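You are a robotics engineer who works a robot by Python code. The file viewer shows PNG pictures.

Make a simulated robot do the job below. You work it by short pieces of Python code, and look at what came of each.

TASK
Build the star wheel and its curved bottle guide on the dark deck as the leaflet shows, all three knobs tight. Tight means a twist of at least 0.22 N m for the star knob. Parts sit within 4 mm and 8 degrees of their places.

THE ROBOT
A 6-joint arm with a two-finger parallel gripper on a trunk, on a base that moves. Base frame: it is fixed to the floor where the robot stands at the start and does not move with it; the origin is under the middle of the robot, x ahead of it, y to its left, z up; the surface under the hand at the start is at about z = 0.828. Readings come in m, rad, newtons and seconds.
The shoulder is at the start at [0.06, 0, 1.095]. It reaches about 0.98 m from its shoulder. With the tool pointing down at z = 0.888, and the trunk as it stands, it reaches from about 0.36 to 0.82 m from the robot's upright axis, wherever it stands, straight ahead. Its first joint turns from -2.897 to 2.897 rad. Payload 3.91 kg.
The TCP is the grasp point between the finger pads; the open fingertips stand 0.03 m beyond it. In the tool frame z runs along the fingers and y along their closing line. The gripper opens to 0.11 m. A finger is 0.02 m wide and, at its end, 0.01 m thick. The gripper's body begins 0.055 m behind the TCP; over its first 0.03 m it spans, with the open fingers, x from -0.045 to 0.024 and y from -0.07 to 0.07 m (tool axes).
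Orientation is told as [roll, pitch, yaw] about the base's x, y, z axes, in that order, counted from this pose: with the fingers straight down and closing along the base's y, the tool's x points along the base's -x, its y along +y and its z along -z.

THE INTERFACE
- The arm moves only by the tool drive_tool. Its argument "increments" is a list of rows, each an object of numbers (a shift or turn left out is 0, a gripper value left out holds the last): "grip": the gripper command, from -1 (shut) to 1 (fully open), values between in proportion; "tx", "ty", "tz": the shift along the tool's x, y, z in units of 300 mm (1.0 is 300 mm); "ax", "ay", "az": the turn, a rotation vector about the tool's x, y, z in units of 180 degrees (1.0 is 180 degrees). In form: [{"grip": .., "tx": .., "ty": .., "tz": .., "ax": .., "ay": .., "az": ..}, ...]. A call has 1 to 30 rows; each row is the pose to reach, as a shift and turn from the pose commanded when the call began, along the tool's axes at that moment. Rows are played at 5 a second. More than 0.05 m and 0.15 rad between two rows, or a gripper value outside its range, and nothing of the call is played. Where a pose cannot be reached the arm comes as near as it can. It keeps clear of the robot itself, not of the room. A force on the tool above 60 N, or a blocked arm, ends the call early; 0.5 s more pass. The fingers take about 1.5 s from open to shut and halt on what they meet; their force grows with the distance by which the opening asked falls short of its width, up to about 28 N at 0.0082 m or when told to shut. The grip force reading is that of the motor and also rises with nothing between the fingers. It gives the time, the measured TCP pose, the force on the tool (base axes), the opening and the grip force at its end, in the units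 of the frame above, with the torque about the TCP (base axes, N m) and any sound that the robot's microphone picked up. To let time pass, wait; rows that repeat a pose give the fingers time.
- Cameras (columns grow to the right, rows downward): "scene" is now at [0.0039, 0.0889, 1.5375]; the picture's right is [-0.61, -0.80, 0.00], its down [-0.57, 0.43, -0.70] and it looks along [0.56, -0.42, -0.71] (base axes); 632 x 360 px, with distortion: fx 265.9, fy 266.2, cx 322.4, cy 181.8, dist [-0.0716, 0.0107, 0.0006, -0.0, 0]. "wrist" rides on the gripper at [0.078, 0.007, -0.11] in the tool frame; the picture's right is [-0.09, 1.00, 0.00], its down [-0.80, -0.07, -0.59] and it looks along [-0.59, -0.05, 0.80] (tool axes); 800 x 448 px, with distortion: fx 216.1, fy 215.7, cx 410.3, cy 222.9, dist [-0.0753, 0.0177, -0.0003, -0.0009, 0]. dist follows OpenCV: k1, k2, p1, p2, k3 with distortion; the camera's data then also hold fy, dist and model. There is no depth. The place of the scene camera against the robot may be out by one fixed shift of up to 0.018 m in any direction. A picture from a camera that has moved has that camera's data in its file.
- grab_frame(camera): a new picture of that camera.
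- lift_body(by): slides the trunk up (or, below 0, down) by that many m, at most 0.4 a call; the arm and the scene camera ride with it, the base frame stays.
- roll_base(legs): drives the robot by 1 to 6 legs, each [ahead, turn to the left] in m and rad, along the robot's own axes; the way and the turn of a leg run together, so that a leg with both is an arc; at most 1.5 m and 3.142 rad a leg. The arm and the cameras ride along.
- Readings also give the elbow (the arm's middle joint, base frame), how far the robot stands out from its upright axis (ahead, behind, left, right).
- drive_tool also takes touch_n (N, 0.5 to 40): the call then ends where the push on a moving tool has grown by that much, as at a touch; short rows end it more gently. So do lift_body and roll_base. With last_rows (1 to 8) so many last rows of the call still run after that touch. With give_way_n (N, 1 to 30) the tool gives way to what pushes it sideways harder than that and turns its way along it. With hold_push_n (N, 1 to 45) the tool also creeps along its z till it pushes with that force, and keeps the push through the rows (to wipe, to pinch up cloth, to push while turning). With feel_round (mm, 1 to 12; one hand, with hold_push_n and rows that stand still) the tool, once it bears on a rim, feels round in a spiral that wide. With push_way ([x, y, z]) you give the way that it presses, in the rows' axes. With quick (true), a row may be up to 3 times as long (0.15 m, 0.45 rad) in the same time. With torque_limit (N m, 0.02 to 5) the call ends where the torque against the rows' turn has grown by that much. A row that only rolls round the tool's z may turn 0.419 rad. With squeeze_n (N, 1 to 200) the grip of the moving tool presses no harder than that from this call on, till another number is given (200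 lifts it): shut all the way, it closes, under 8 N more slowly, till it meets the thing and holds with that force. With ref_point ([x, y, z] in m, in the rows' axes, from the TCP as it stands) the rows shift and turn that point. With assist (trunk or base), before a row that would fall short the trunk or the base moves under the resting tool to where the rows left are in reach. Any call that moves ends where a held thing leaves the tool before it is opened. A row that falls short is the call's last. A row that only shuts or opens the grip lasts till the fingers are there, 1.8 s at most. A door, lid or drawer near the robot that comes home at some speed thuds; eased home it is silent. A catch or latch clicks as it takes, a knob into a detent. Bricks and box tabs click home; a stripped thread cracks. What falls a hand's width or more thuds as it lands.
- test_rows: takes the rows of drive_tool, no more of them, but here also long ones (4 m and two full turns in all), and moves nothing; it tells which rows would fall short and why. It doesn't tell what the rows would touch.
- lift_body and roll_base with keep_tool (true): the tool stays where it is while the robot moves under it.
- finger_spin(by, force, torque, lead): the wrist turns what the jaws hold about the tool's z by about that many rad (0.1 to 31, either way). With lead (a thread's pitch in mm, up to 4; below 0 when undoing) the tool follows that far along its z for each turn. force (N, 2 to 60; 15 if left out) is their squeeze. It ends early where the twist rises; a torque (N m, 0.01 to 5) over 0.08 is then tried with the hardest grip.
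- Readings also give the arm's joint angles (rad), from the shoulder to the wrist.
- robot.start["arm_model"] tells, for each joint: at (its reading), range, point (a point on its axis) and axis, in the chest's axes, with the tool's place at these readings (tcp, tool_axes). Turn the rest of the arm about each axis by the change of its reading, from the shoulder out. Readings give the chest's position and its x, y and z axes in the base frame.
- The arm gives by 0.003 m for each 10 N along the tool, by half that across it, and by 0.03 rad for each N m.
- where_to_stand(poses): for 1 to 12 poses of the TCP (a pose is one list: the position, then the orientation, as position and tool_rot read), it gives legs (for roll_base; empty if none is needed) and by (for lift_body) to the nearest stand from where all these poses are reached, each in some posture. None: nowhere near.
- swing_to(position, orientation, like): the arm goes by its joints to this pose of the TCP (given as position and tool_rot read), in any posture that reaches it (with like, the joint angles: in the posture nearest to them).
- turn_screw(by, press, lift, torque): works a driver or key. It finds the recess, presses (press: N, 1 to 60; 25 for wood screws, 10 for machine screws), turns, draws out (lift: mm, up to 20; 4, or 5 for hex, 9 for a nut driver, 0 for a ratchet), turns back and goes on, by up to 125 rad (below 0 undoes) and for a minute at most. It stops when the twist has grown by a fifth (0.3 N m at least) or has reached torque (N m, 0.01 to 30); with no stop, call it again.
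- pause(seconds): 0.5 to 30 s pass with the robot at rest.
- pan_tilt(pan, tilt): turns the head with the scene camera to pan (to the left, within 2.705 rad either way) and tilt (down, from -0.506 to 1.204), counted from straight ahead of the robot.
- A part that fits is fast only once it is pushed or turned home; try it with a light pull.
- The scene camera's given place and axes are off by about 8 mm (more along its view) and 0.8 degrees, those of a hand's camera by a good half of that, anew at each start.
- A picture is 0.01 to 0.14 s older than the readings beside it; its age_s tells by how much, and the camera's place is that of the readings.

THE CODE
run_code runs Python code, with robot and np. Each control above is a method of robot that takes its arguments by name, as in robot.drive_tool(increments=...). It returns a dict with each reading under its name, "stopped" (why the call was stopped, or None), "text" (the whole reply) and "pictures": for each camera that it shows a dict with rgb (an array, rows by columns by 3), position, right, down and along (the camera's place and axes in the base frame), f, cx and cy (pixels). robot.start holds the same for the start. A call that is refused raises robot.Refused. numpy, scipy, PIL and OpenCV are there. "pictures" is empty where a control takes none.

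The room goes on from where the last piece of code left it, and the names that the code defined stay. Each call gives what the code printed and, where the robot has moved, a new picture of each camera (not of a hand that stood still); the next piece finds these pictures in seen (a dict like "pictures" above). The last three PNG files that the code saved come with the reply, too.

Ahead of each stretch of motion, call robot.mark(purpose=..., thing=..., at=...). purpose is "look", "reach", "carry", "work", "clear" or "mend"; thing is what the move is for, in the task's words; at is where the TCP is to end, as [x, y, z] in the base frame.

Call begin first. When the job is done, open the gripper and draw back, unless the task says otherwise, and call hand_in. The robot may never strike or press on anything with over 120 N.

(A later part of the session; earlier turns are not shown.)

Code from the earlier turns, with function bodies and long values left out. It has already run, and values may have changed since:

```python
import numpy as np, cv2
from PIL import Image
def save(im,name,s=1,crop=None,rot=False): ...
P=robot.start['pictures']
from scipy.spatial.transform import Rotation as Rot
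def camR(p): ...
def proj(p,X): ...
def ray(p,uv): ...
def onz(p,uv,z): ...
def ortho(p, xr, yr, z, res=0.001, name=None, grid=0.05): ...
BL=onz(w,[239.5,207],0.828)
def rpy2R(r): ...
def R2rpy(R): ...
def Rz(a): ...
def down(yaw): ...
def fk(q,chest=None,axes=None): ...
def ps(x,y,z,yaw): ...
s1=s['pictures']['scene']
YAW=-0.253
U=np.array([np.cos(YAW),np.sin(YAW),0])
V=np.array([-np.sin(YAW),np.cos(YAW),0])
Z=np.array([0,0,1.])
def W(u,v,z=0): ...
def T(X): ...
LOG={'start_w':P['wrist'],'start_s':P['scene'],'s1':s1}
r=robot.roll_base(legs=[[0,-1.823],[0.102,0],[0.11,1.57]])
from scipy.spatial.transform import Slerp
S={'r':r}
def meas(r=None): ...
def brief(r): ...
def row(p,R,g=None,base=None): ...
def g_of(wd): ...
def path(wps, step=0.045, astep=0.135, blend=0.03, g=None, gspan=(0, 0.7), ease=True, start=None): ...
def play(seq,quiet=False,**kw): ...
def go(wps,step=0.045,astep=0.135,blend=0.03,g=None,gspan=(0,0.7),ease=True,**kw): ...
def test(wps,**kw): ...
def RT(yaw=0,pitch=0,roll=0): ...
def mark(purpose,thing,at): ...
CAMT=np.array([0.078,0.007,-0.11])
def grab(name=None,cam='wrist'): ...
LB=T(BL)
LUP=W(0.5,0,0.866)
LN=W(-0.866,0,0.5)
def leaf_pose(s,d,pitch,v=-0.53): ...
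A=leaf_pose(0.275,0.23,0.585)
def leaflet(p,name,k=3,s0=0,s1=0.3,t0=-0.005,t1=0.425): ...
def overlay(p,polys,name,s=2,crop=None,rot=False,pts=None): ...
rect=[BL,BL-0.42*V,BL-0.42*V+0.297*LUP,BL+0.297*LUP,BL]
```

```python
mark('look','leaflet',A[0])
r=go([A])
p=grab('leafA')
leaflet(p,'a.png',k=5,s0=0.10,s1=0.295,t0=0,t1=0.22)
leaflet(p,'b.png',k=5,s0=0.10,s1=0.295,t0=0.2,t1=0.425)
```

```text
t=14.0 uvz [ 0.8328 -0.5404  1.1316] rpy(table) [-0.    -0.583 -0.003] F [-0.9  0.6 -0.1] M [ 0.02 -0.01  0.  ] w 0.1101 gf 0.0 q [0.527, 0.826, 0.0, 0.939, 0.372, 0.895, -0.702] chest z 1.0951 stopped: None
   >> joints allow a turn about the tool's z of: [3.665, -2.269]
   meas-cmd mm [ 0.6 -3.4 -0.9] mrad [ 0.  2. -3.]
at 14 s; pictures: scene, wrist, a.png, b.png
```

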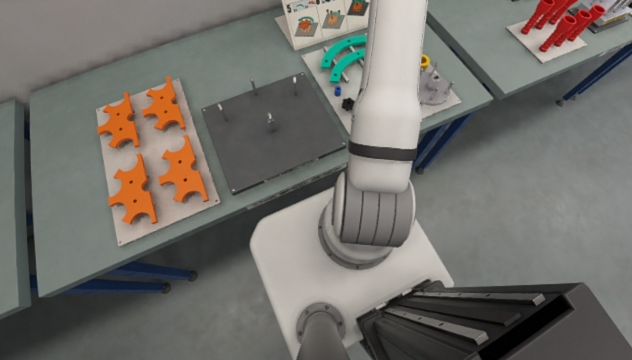

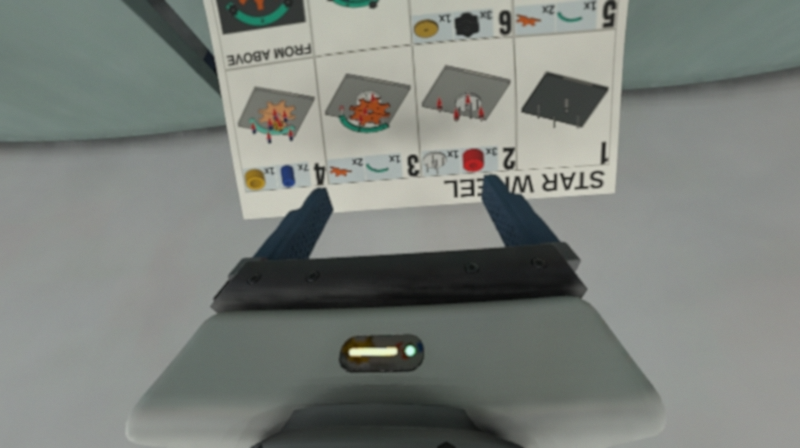

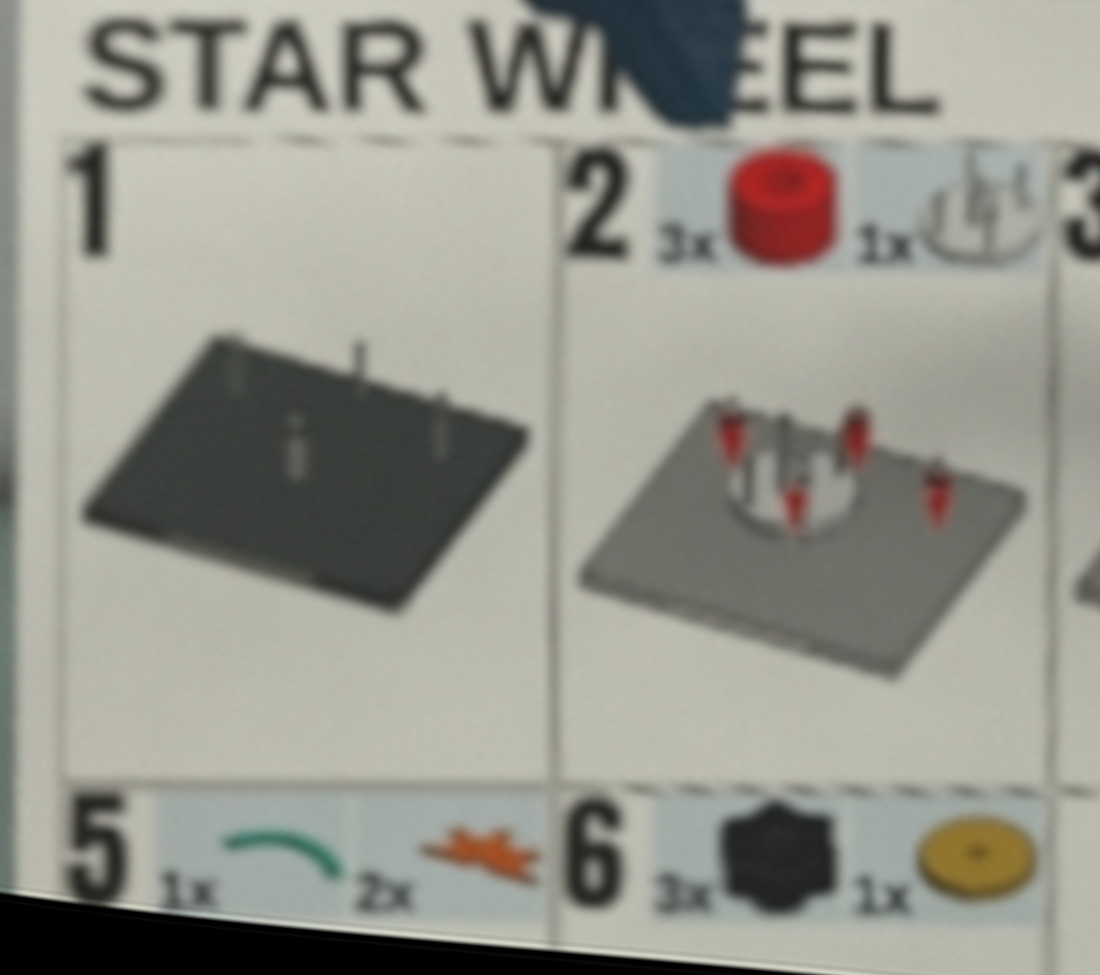

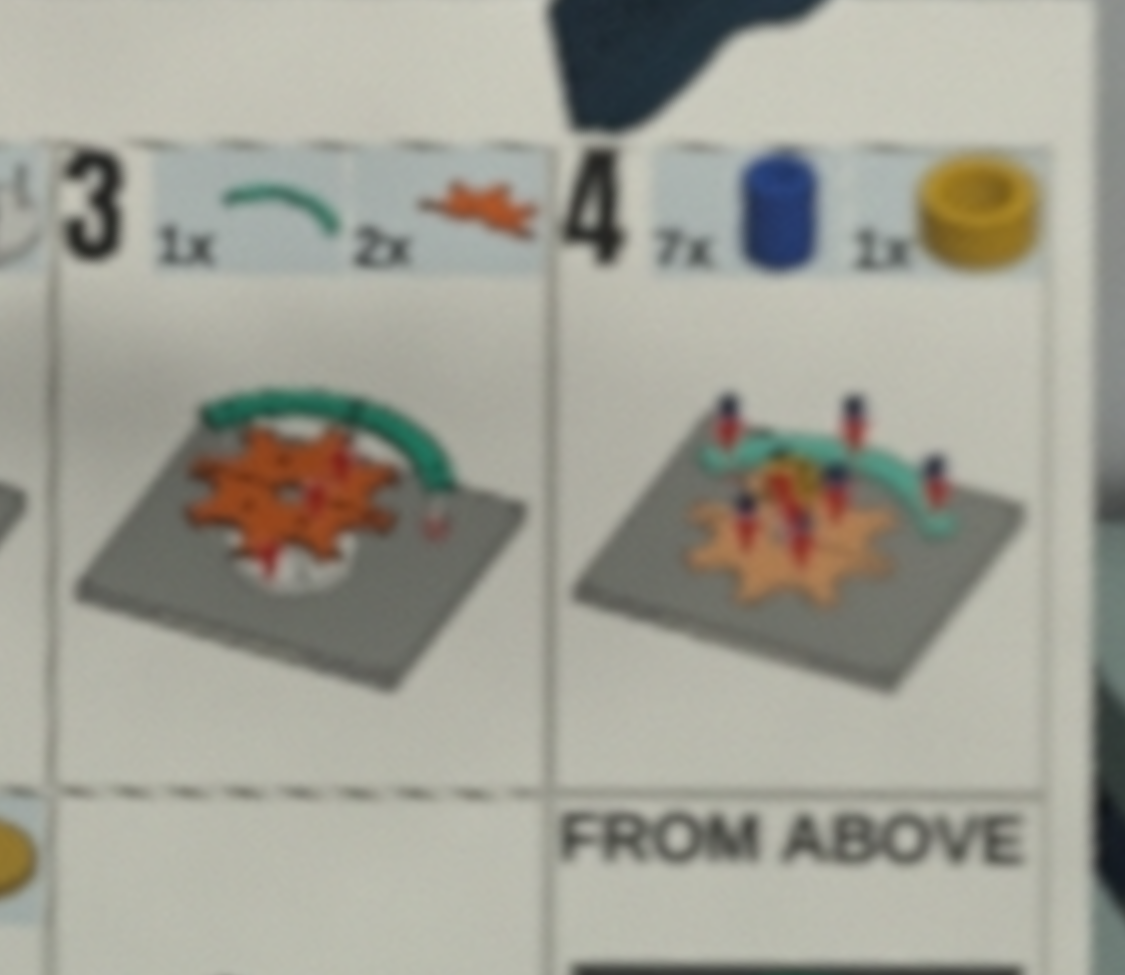

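```python
S['cmd']=meas()
B=leaf_pose(0.165,0.215,0.585,v=-0.55); print(T(B[0]))
mark('look','leaflet',B[0])
r=go([B])
p=grab('leafB')
leaflet(p,'a.png',k=6,s0=0.0,s1=0.15,t0=0,t1=0.22)
leaflet(p,'b.png',k=6,s0=0.0,s1=0.15,t0=0.2,t1=0.425)
```

```text
[ 0.79018207 -0.557       1.02975322]
t=15.2 uvz [ 0.7906 -0.5537  1.0298] rpy(table) [-0.001 -0.584 -0.   ] F [ 0.1  0.8 -0.5] M [-0.   -0.02 -0.01] w 0.1101 gf 0.0 q [0.579, 0.817, 0.0, 1.239, 0.531, 0.653, -0.946] chest z 1.0952 stopped: None
   >> joints allow a turn about the tool's z of: [3.84, -1.92]
   meas-cmd mm [0.4 3.3 0. ] mrad [-0.8  1.  -0.6]
at 15 s; pictures: scene, wrist, a.png, b.png
```

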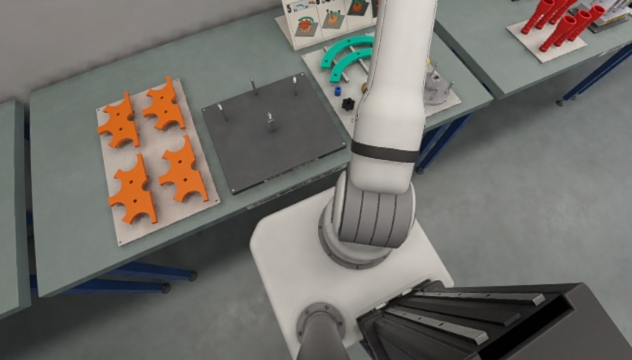

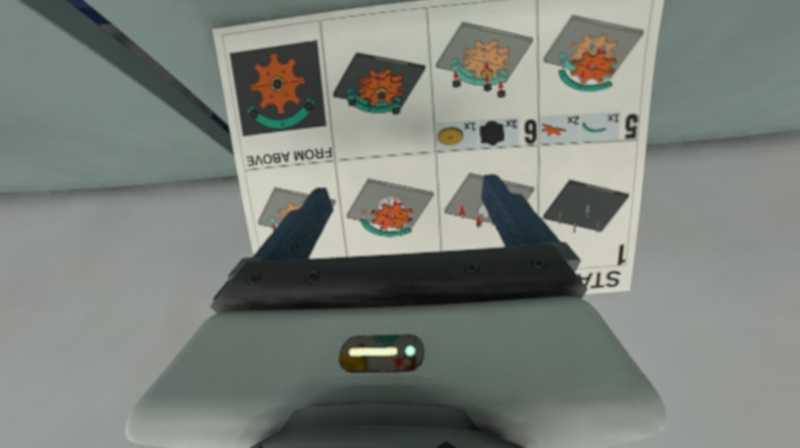

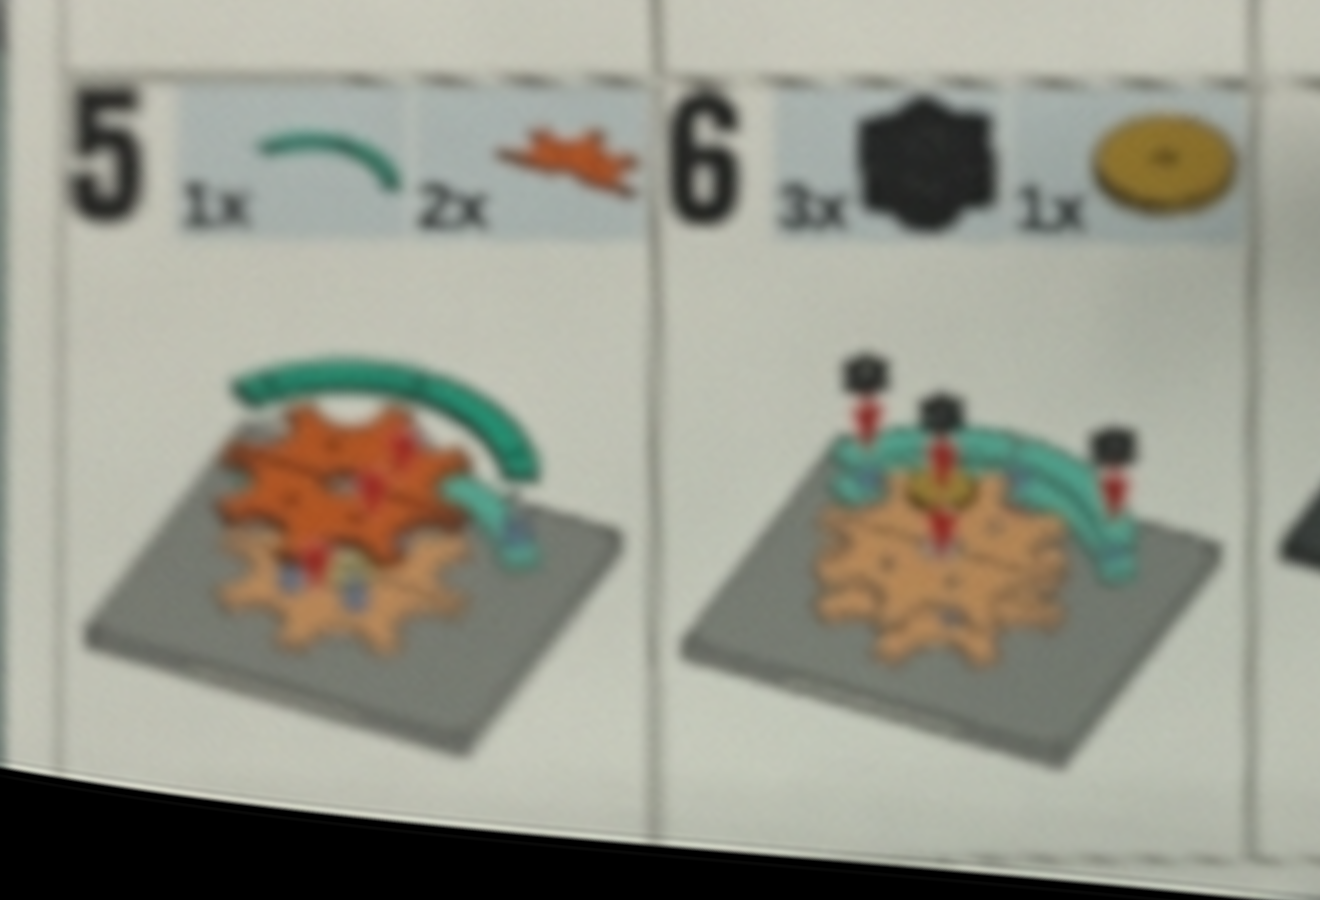

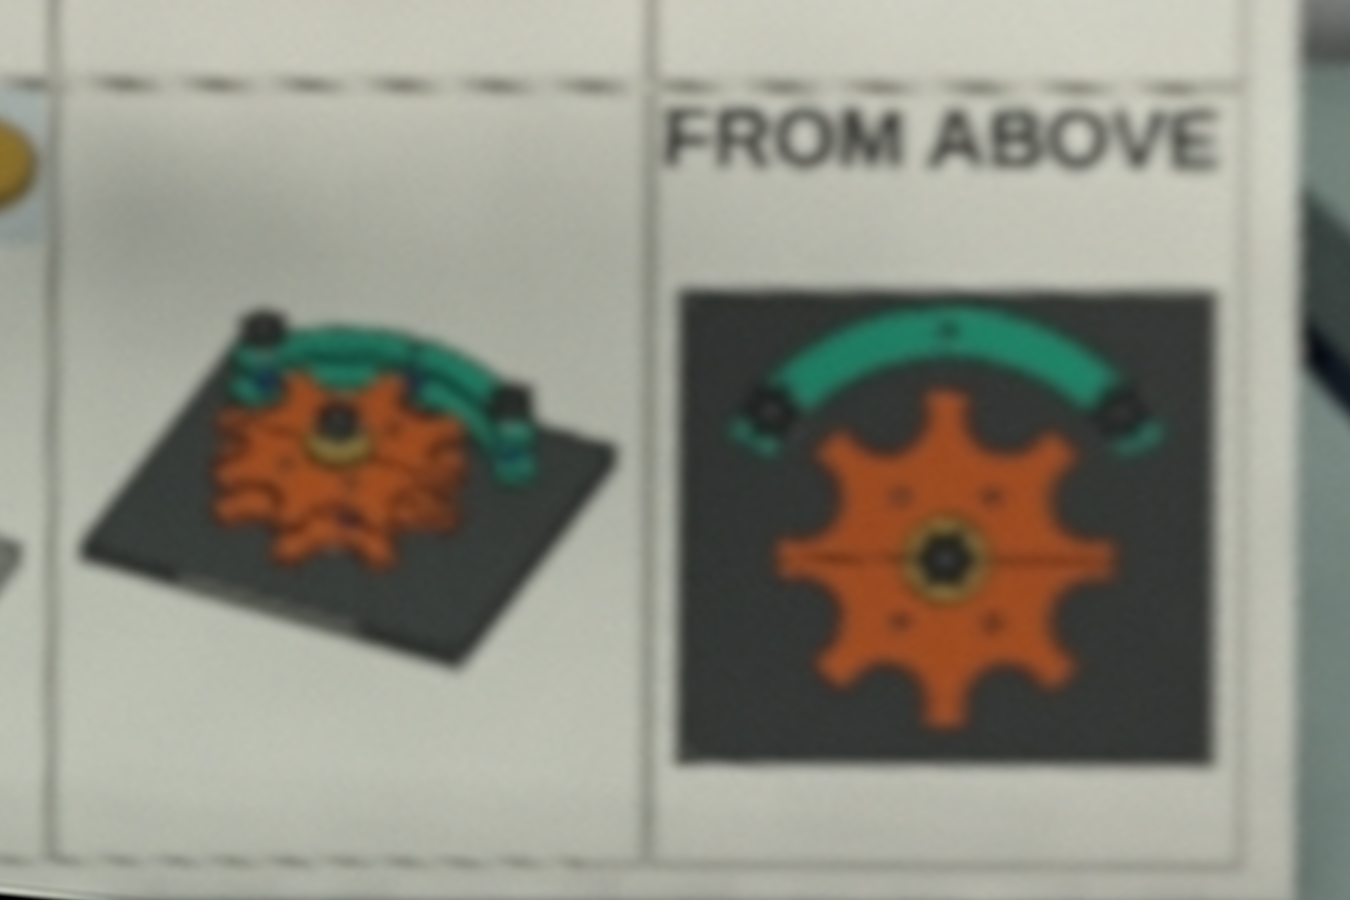

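```python
LOG['start_w']['tool']=meas(robot.start)
LOG['stand_w']['tool']=(np.array([0.4871,-0.3667,1.1714]),rpy2R([0.003,-0.001,-0.265]))
for k in ['start_w','stand_w','leafA','leafB']:
    p=LOG[k]; tp,tR=p['tool']
    print(k,np.round(tR.T@(p['position']-tp),4),np.round((camR(p)@tR).ravel(),4))
for k in ['leafA','leafB']:
    rd=LOG[k]['rd']; f=fk(rd['joint angles'],rd['chest position'],rd['chest axes']); print(T(f[0]),T(rd['position']),rd['robot x, y, heading'],rd['chest position'],rd['chest axes'])
def orthoT(p,ur,vr,z,res=0.0005,name=None,grid=0.02,marks=None):
    us=np.arange(ur[1],ur[0],-res); vs=np.arange(vr[1],vr[0],-res)
    UU,VV=np.meshgrid(us,vs,indexing='ij')
    X=UU[...,None]*U+VV[...,None]*V+z*Z
    uv=proj(p,X).astype(np.float32)
    im=cv2.remap(p['rgb'],uv[...,0],uv[...,1],cv2.INTER_CUBIC)
    if grid:
        for x in np.arange(np.ceil(ur[0]/grid)*grid,ur[1],grid):
            r_=int(round((ur[1]-x)/res)); cv2.putText(im,'%d'%round(x*1000),(2,r_+4),0,0.4,(255,0,255),1)
            for y in np.arange(np.ceil(vr[0]/grid)*grid,vr[1],grid):
                c=int(round((vr[1]-y)/res)); cv2.drawMarker(im,(c,r_),(255,0,255),cv2.MARKER_CROSS,3,1)
        for y in np.arange(np.ceil(vr[0]/grid)*grid,vr[1],grid):
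            c=int(round((vr[1]-y)/res)); cv2.putText(im,'%d'%round(y*1000),(c-17,12),0,0.38,(255,0,255),1)
    if marks is not None:
        for m in marks:
            c=(int(round((vr[1]-m[1])/res*16)),int(round((ur[1]-m[0])/res*16)))
            cv2.circle(im,c,int((m[2] if len(m)>2 else 0.001)/res*16),(0,255,0),1,cv2.LINE_AA,4)
    if name: Image.fromarray(im).save(name)
    return im
orthoT(LOG['stand_w'],(0.32,0.78),(-0.74,-0.28),0.835,0.0004,'a.png')
orthoT(LOG['stand_w'],(0.32,0.70),(-0.33,0.06),0.835,0.0004,'b.png')
```

```text
start_w [ 0.0784  0.0056 -0.1109] [-8.840e-02  9.961e-01  1.000e-04 -8.018e-01 -7.120e-02 -5.932e-01
 -5.909e-01 -5.260e-02  8.050e-01]
stand_w [ 0.0772  0.0063 -0.1112] [-8.740e-02  9.962e-01  6.000e-04 -8.014e-01 -7.000e-02 -5.939e-01
 -5.916e-01 -5.230e-02  8.045e-01]
leafA [ 0.0778  0.0063 -0.1109] [-8.800e-02  9.961e-01 -4.000e-04 -8.017e-01 -7.100e-02 -5.936e-01
 -5.913e-01 -5.200e-02  8.048e-01]
leafB [ 0.0772  0.0061 -0.1113] [-8.840e-02  9.960e-01 -5.000e-04 -8.007e-01 -7.130e-02 -5.946e-01
 -5.924e-01 -5.210e-02  8.040e-01]
[ 0.83402617 -0.53927067  1.13318714] [ 0.8327908  -0.54044923  1.1316    ] [0.0213, -0.1958, -0.269] [0.0207, -0.1955, 1.0951] [[0.965, -0.2623, -0.0002], [0.2623, 0.965, 0.0], [0.0002, -0.0001, 1.0]]
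[ 0.79163374 -0.55406634  1.03153211] [ 0.79057359 -0.55373969  1.0298    ] [0.0213, -0.1958, -0.269] [0.0205, -0.1953, 1.0952] [[0.965, -0.2623, 0.0], [0.2623, 0.965, -0.0001], [0.0, 0.0001, 1.0]]
at 15 s; pictures: a.png, b.png
```

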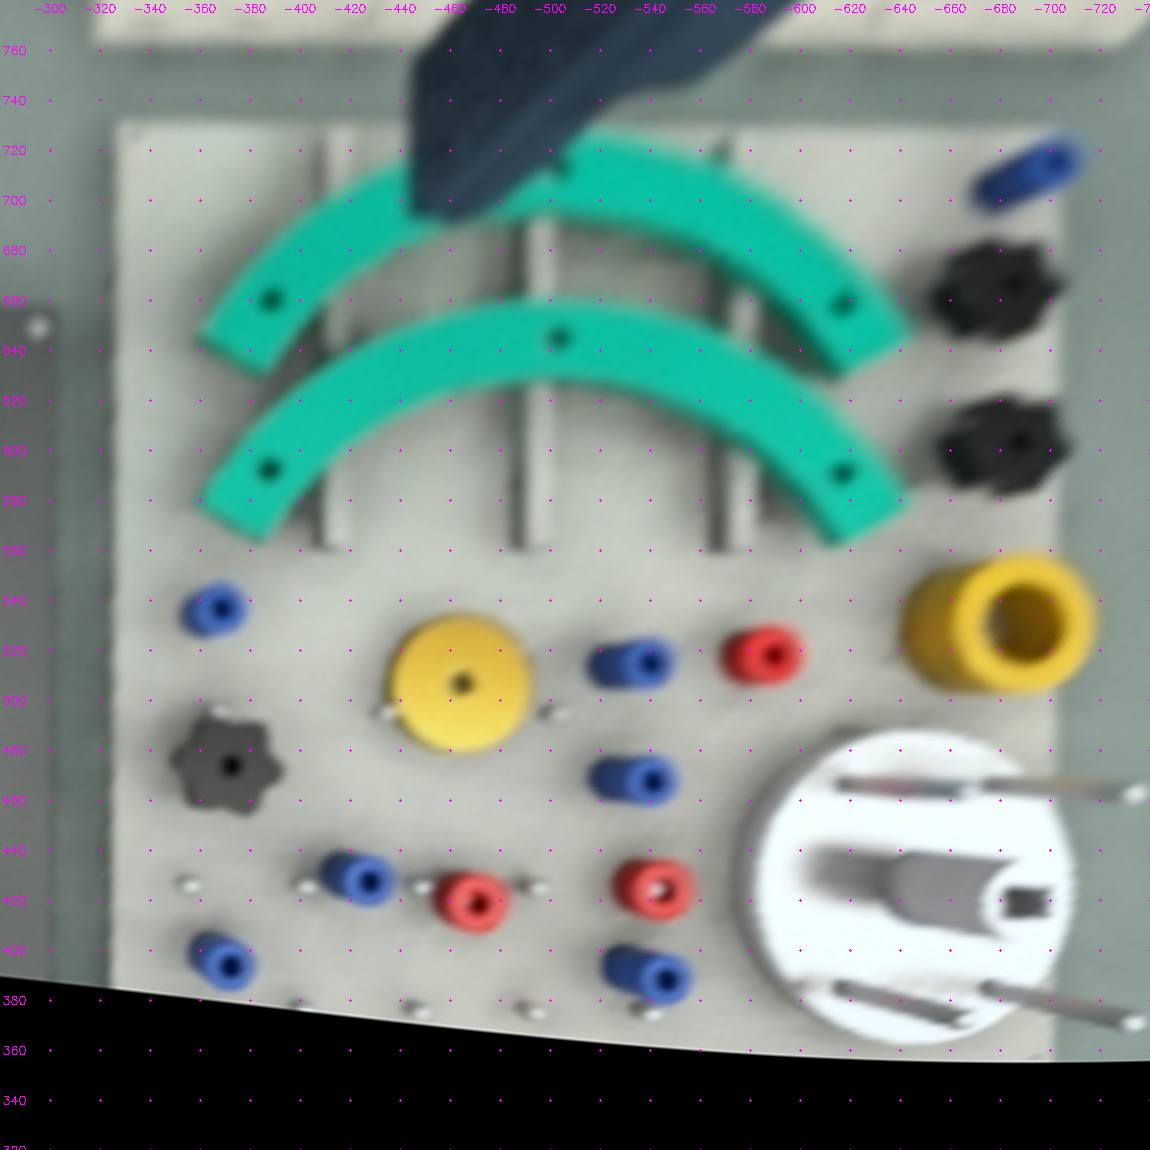

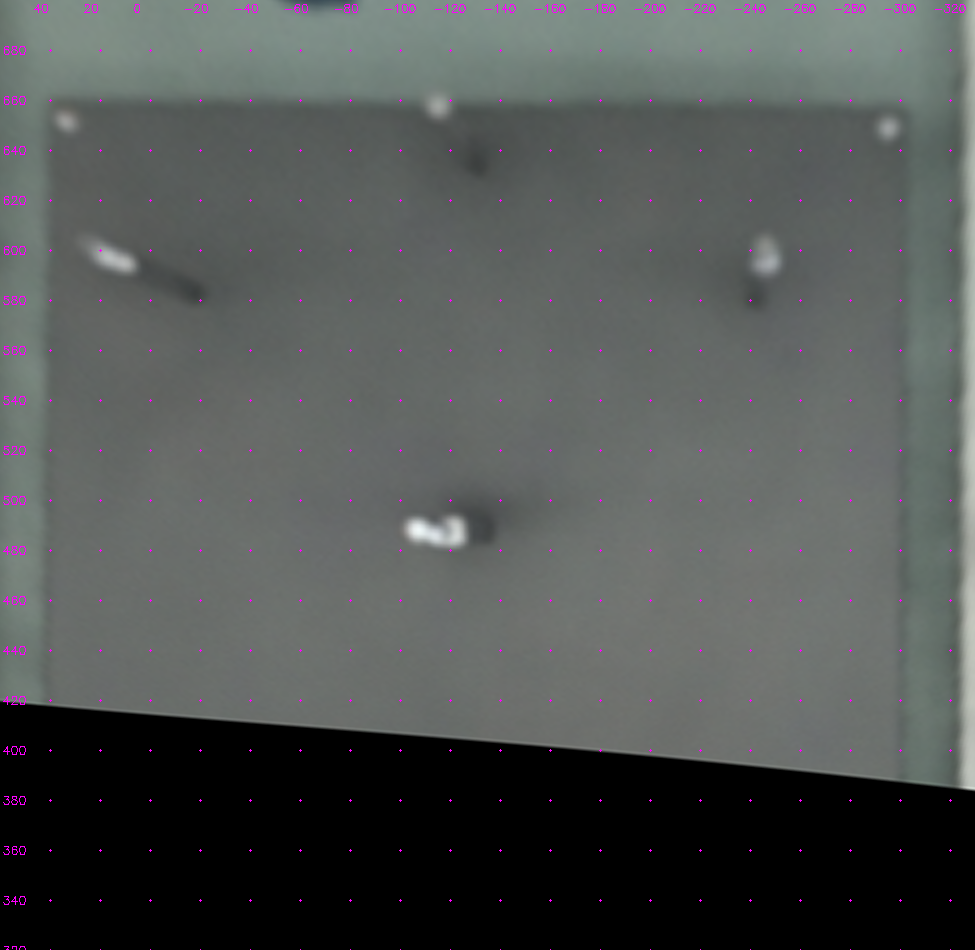

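```python
from scipy.optimize import least_squares
from scipy import ndimage as ndi
def blob(p,uv,sig=1.3,sign=1,rad=3,chan=None):
    im=p['rgb'].astype(float); g=im.mean(2) if chan is None else im@np.array(chan,float)
    d=sign*(ndi.gaussian_filter(g,sig)-ndi.gaussian_filter(g,sig*2))
    x,y=int(round(uv[0])),int(round(uv[1])); y0=max(y-rad,1); x0=max(x-rad,1)
    sub=d[y0:y+rad+1,x0:x+rad+1]; j,i=np.unravel_index(sub.argmax(),sub.shape); j+=y0; i+=x0
    gx=(d[j,i+1]-d[j,i-1])/2; gy=(d[j+1,i]-d[j-1,i])/2
    H=np.array([[d[j,i+1]-2*d[j,i]+d[j,i-1],(d[j+1,i+1]-d[j+1,i-1]-d[j-1,i+1]+d[j-1,i-1])/4],[0,d[j+1,i]-2*d[j,i]+d[j-1,i]]]); H[1,0]=H[0,1]
    o=-np.linalg.solve(H,[gx,gy]); o=np.clip(o,-1,1)
    return np.array([i+o[0],j+o[1]])
def tri(obs):
    A_=np.zeros((3,3)); b=np.zeros(3)
    for p,uv in obs:
        d=ray(p,uv); M=np.eye(3)-np.outer(d,d); A_+=M; b+=M@p['position']
    X=np.linalg.solve(A_,b)
    return X,[np.round(proj(p,X[None])[0]-uv,2) for p,uv in obs]
a,b=LOG['start_w'],LOG['stand_w']
def st(x,y): return [420-x/3.5-0.5,220-y/3.5-0.5]
def sd(u,v): return proj(b,W(u/1000,v/1000,0.835)[None])[0]
F={'scrFL':(st(153,112),sd(652,33),1),'scrFR':(st(660,187),sd(649,-295),1),'postM':(st(454,131),sd(658,-115),1),
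 'postL':(st(260,184),sd(597,16),1),'postR':(st(682,249),sd(596,-246),1),'spin':(st(514,408),sd(488,-107),1),
 'b1':(st(868,396),sd(537,-369),-1),'k1':(st(940,534),sd(474,-373),-1),'wash':(st(1088,498),sd(507,-465),-1),
 'g1L':(st(856,295),sd(593,-388),-1),'g1M':(st(1009,237),sd(645,-504),-1),'g1R':(st(1347,383),sd(591,-617),-1),
 'g2L':(st(809,188),sd(660,-389),-1),'g2R':(st(1214,250),sd(659,-617),-1),'b2':(st(1180,712),sd(428,-428),-1),'b3':(st(1305,526),sd(515,-540),-1),
 'peg1':(st(945,660),sd(426,-357),1)}
OBS={}
for k,(u1,u2,sg) in F.items():
    q1=blob(a,u1,sign=sg,rad=2); q2=blob(b,u2,sign=sg,rad=2); OBS[k]={'start_w':q1,'stand_w':q2}
    X,e=tri([(a,q1),(b,q2)]); print(k,np.round(T(X)*1000,1),e)
save(a['rgb'],'a.png',8,(200,80,370,195),True)
save(b['rgb'],'b.png',8,(385,50,555,170),True)
```

```text
scrFL [646.9  26.6 846.6] [array([-0.01,  0.04]), array([-0.01, -0.04])]
scrFR [ 644.9 -293.4  845.6] [array([-0.03, -0.07]), array([0.05, 0.1 ])]
postM [ 628.5 -133.8  909.7] [array([0.05, 0.35]), array([-0.09, -0.35])]
postL [578.7 -25.  907. ] [array([-0.05, -0.22]), array([0.05, 0.25])]
postR [ 577.5 -243.6  907.9] [array([0.01, 0.05]), array([ 0.01, -0.01])]
spin [ 488.1 -131.9  928.1] [array([-0.1 , -0.25]), array([0.06, 0.33])]
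b1 [ 534.3 -362.6  856.5] [array([0.  , 0.02]), array([0.03, 0.04])]
k1 [ 474.7 -365.7  855.8] [array([-0.18, -0.21]), array([0.14, 0.25])]
wash [ 506.7 -463.7  837.3] [array([-0.17, -0.16]), array([0.13, 0.18])]
g1L [ 587.5 -380.5  855.2] [array([0.  , 0.02]), array([0.03, 0.02])]
g1M [ 638.9 -492.9  852.8] [array([-0.01, -0.01]), array([0.04, 0.05])]
g1R [ 586.1 -601.4  853.4] [array([0.57, 0.46]), array([-0.17, -0.24])]
g2L [ 652.3 -381.2  855.1] [array([0.03, 0.09]), array([-0.01, -0.06])]
g2R [ 651.7 -601.6  853.7] [array([0.15, 0.16]), array([-0.04, -0.08])]
b2 [ 430.  -418.6  856.2] [array([0.24, 0.26]), array([-0.03, -0.07])]
b3 [ 514.6 -527.2  854.1] [array([-1.2 , -0.94]), array([0.5 , 0.62])]
peg1 [ 426.2 -355.7  839.6] [array([-0.02,  0.  ]), array([0.05, 0.08])]
at 15 s; pictures: a.png, b.png
```

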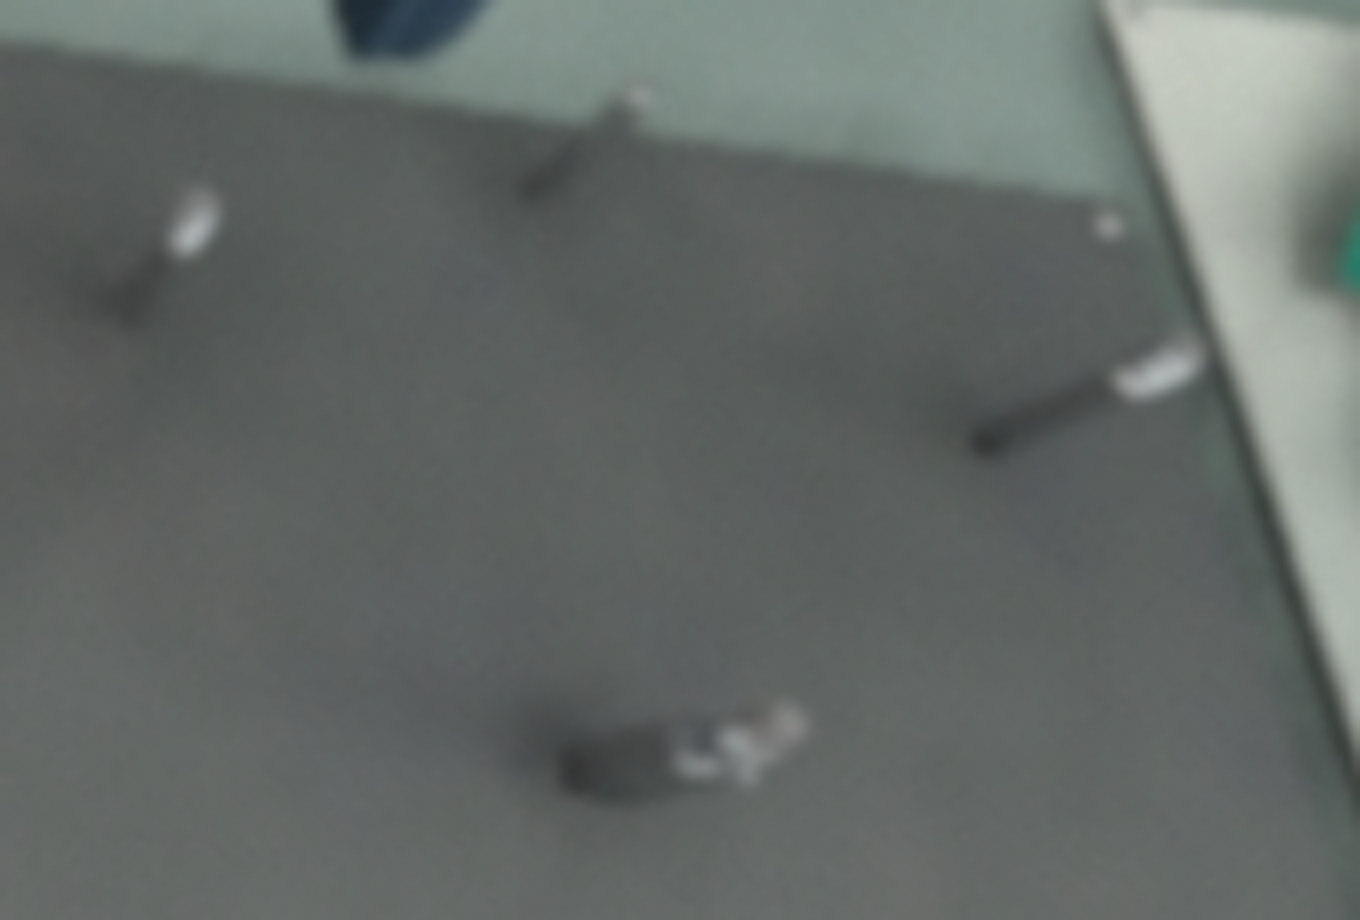

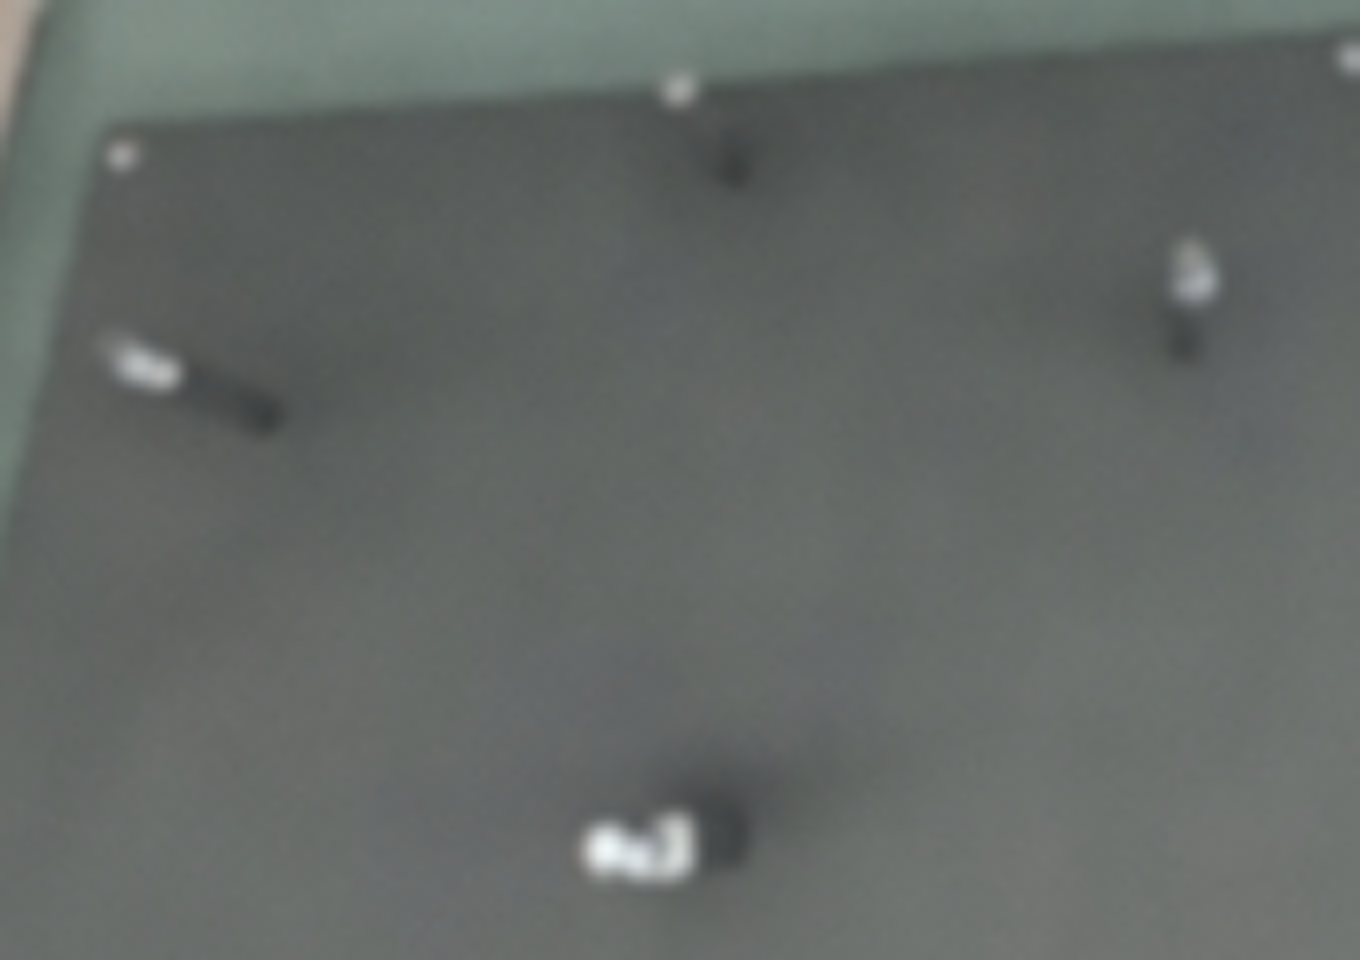

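```python
S['cmd']=(S['cmd'][0]+W(-0.0003,0.0032,0.0005),S['cmd'][1])
mark('reach','red spacer',W(0.518,-0.578,0.865))
r=go([(W(0.518,-0.578,1.01),RT(-0.7))],g=g_of(0.045),gspan=(0.3,1))
p=grab('r1a')
orthoT(p,(0.34,0.76),(-0.74,-0.30),0.85,0.0004,'a.png')
```

```text
t=17.6 uvz [ 0.5202 -0.5812  1.0088] rpy(table) [-0.003 -0.002 -0.701] F [-0.5  0.5  0.2] M [0.02 0.01 0.02] w 0.0454 gf 0.0 q [0.778, 0.553, 0.0, 1.688, -0.003, 0.899, -0.087] chest z 1.0951 stopped: None
   >> joints allow a turn about the tool's z of: [2.967, -2.793]
   meas-cmd mm [ 2.2 -3.2 -1.2] mrad [-3.6  0.4 -1. ]
at 18 s; pictures: scene, wrist, a.png
```

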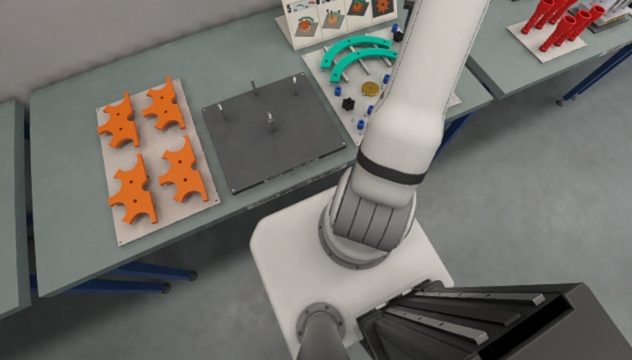

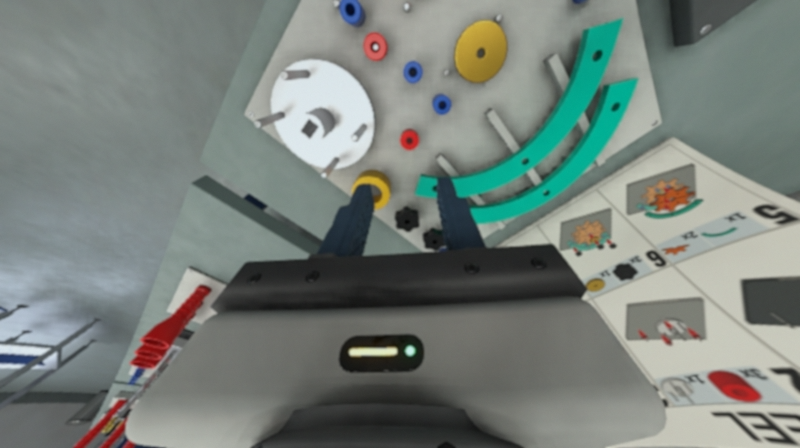

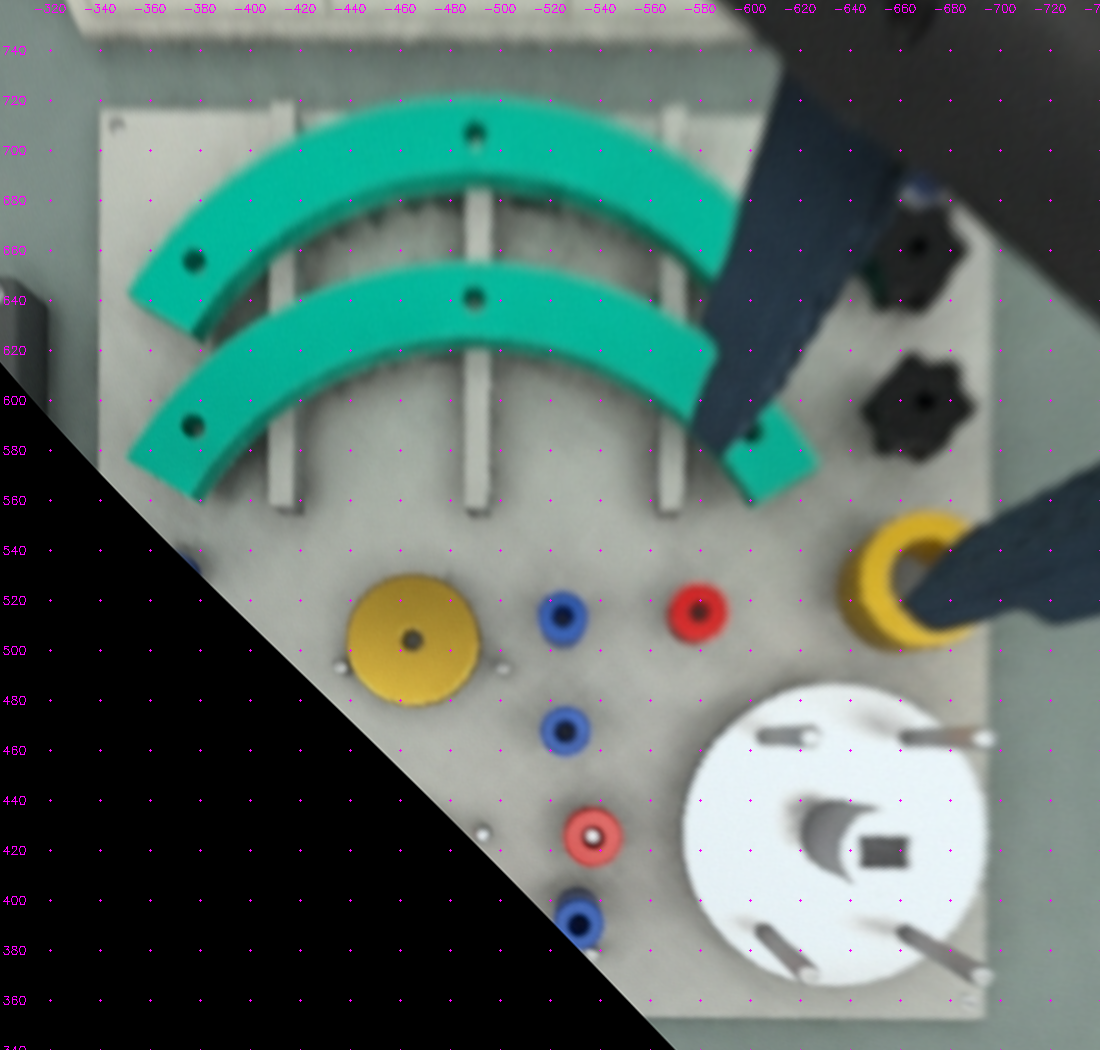

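```python
def leafX(s,t): return BL+s*LUP-t*V
def patch(p,s,t,h=0.016,res=0.0005):
    ts=t+np.arange(-h,h+1e-9,res); ss=s-np.arange(-h,h+1e-9,res); SS,TT=np.meshgrid(ss,ts,indexing='ij')
    uv=proj(p,BL+SS[...,None]*LUP-TT[...,None]*V).astype(np.float32)
    ok=(uv[...,0].min()>1)&(uv[...,0].max()<798)&(uv[...,1].min()>1)&(uv[...,1].max()<446)
    return cv2.remap(p['rgb'].astype(np.float32).mean(2),uv[...,0],uv[...,1],cv2.INTER_CUBIC),ok
def match(pa,pb,s,t):
    A_,o1=patch(pa,s,t); B_,o2=patch(pb,s,t,0.026)
    if not(o1 and o2) or A_.std()<12: return None
    c=cv2.matchTemplate(B_,A_,cv2.TM_CCOEFF_NORMED); j,i=np.unravel_index(c.argmax(),c.shape)
    if c.max()<0.93 or min(i,j)<1 or max(i,j)>c.shape[0]-2: return None
    hx=c[j,i+1]-2*c[j,i]+c[j,i-1]; hy=c[j+1,i]-2*c[j,i]+c[j-1,i]; hxy=(c[j+1,i+1]-c[j+1,i-1]-c[j-1,i+1]+c[j-1,i-1])/4
    H=np.array([[hx,hxy],[hxy,hy]])
    if np.linalg.eigvalsh(-H).min()<0.003: return None
    o=-np.linalg.solve(H,[(c[j,i+1]-c[j,i-1])/2,(c[j+1,i]-c[j-1,i])/2])
    m=(c.shape[0]-1)/2
    return proj(pb,leafX(s-(j+o[1]-m)*0.0005,t+(i+o[0]-m)*0.0005)[None])[0]
n=0
for s_ in np.arange(0.03,0.29,0.025):
    for t_ in np.arange(0.02,0.41,0.025):
        ref='leafB' if s_<0.15 else 'leafA'
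        o={ref:proj(LOG[ref],leafX(s_,t_)[None])[0]}
        for k in ['leafA','leafB','r1a','start_w','stand_w']:
            if k==ref: continue
            m=match(LOG[ref],LOG[k],s_,t_)
            if m is not None: o[k]=m
        if len(o)>1: OBS['lf%d'%n]=o; n+=1
print(n,{k:sum(k in o for o in OBS.values()) for k in LOG})
c=LOG['r1a']
def pz(p,u,v,z): return proj(p,W(u/1000,v/1000,z)[None])[0]
for k,(u,v,sg) in dict(g1L=(590,-377,-1),g1M=(641,-490,-1),g2L=(656,-378,-1),wash=(504,-465,-1),b3=(514,-525,-1),b4=(468,-526,-1),b5=(390,-532,-1),r1=(515,-580,-1),pegr=(426,-537,1),peg4=(426,-493,1),k2=(600,-670,-1)).items():
    OBS.setdefault(k,{})['r1a']=blob(c,pz(c,u,v,0.85),sign=sg,sig=1.8 if sg<0 else 1.3,rad=2)
for k,(u,v,sg) in dict(b4=(468,-541,-1),b5=(388,-547,-1),r1=(518,-590,-1),pegr=(424,-543,1),peg4=(425,-495,1)).items():
    OBS[k]['stand_w']=blob(b,sd(u,v),sign=sg,rad=2)
del OBS['b3']['start_w']; del OBS['g1R']; del OBS['k2']; del OBS['postL']; del OBS['postR']
# nominal mount
ms=[(p['tool'][1].T@(p['position']-p['tool'][0]),camR(p)@p['tool'][1]) for k,p in LOG.items() if 'tool' in p and p['f']<220]
MT=np.mean([m[0] for m in ms],0); MR=Rot.from_matrix([m[1] for m in ms]).mean().as_matrix(); print(MT,MR)
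CAL=np.zeros(6)
def toolof(p):
    R=Rot.from_matrix(camR(p).T@MR).as_matrix(); return p['position']-R@MT,R
def cam(p,cal=None,dp=None):
    cal=CAL if cal is None else cal
    tp,R=toolof(p)
    if dp is not None: tp=tp+dp[:3]; R=Rot.from_rotvec(dp[3:]).as_matrix()@R
    C=MR@Rot.from_rotvec(cal[3:]).as_matrix().T@R.T
    q=dict(p); q.update(position=tp+R@(MT+cal[:3]),right=C[0],down=C[1],along=C[2]); return q
def BA(extra=None,skip=(),verbose=True):
    names=[k for k,o in OBS.items() if len(o)>1 and k not in skip]; views=sorted({v for k in names for v in OBS[k]})
    X0=np.array([tri([(cam(LOG[v]),uv) for v,uv in OBS[k].items()])[0] for k in names])
    idx={v:[i for i,k in enumerate(names) if v in OBS[k]] for v in views}; uvs={v:np.array([OBS[names[i]][v] for i in idx[v]]) for v in views}
    nv=len(views)
    def res(x):
        cal=x[:6]; D=x[6:6+6*nv].reshape(nv,6); X=x[6+6*nv:].reshape(-1,3); out=[cal[:3]/0.003,cal[3:]/0.006]
        for i,v in enumerate(views):
            k=2.5 if v=='start_w' else 1
            out+=[D[i,:3]/(0.0003*k),D[i,3:]/(0.0007*k),((proj(cam(LOG[v],cal,D[i]),X[idx[v]])-uvs[v])/0.25).ravel()]
        if extra: out.append(extra(cal,dict(zip(names,X))))
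        return np.concatenate(out)
    so=least_squares(res,np.r_[CAL,np.zeros(6*nv),X0.ravel()],loss='soft_l1',f_scale=1.5,x_scale=0.001,max_nfev=30)
    x=so.x; cov=np.linalg.inv(so.jac.T@so.jac); D=x[6:6+6*nv].reshape(nv,6); X=x[6+6*nv:].reshape(-1,3)
    if verbose:
        print('cal',np.round(x[:6]*1000,2),'+-',np.round(np.sqrt(np.diag(cov)[:6])*1000,2))
        for i,v in enumerate(views):
            e=proj(cam(LOG[v],x[:6],D[i]),X[idx[v]])-uvs[v]; print(v,len(e),'rms %.2f'%np.sqrt((e**2).mean()),np.round(D[i]*1000,1))
    return x[:6],dict(zip(names,X)),dict(zip(views,D))
CAL,PT,DP=BA()
for k,X in PT.items():
    if not k.startswith('lf'): print(k,np.round(T(X)*1000,1))
```

```text
67 {'start_w': 34, 'start_s': 0, 's1': 0, 'stand_w': 18, 'stand_s': 0, 'leafA': 38, 'leafB': 55, 'r1a': 37}
[ 0.07791225  0.00612679 -0.11123333] [[-8.77814452e-02  9.96139738e-01 -2.02721963e-04]
 [-8.01307935e-01 -7.07334464e-02 -5.94055867e-01]
 [-5.91776995e-01 -5.19846398e-02  8.04423760e-01]]
cal [-4.65  2.99 -1.36  3.02  2.89 -0.71] +- [0.65 1.48 1.82 1.14 1.92 1.78]
leafA 38 rms 0.05 [ 0.2  0.6  0.1  0.4 -0.4  0.6]
leafB 55 rms 0.04 [-0.4 -0.9  0.  -0.5  0.3 -0.5]
r1a 47 rms 0.08 [ 0.1  0.1 -0.1  0.3  0.7  0.1]
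stand_w 20 rms 0.15 [ 0.  -0.  -0.1  0.1 -0.3 -0.2]
start_w 30 rms 0.11 [-0.2  0.2  0.   0.5 -0.8  0. ]
scrFL [651.   29.3 845.1]
scrFR [ 648.8 -291.8  845.9]
postM [ 632.6 -131.7  909.5]
spin [ 491.7 -129.7  928.1]
b1 [ 537.9 -361.1  857.5]
k1 [ 478.1 -364.4  856.5]
wash [ 509.7 -461.7  839. ]
g1L [ 591.2 -379.1  855.9]
g1M [ 642.6 -490.7  855.1]
g2L [ 656.7 -380.5  855. ]
g2R [ 655.1 -599.   856.5]
b2 [ 433.4 -417.   858.1]
b3 [ 517.2 -525.8  856.3]
peg1 [ 429.5 -354.4  840.6]
b4 [ 471.6 -526.7  856.3]
b5 [ 396.1 -532.9  855.2]
r1 [ 520.9 -581.7  845.9]
pegr [ 428.  -538.2  838.3]
peg4 [ 428.9 -492.4  841.5]
at 18 s; pictures: none, as the robot has not moved
```

```python
def fingers(p,wd):
    tp,R=toolof(p); out=[]
    for sg in(1,-1):
        y0=sg*wd/2; y1=sg*(wd/2+0.01)
        out.append([tp+R@np.array(q) for q in [(0.01,y0,-0.02),(0.01,y0,0.03),(-0.01,y0,0.03),(-0.01,y0,-0.02)]])
        out.append([tp+R@np.array(q) for q in [(0.01,y0,0.03),(0.01,y1,0.03),(0.01,y1,0.02)]])
    return out
overlay(cam(LOG['r1a']),fingers(LOG['r1a'],0.0454),'a.png',7,(310,165,500,265))
overlay(cam(LOG['leafB']),fingers(LOG['leafB'],0.1101),'b.png',4,(240,160,570,270))
save(LOG['leafB']['rgb'],'c.png',4,(240,160,570,270))
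```

```text
at 18 s; pictures: a.png, b.png, c.png
```

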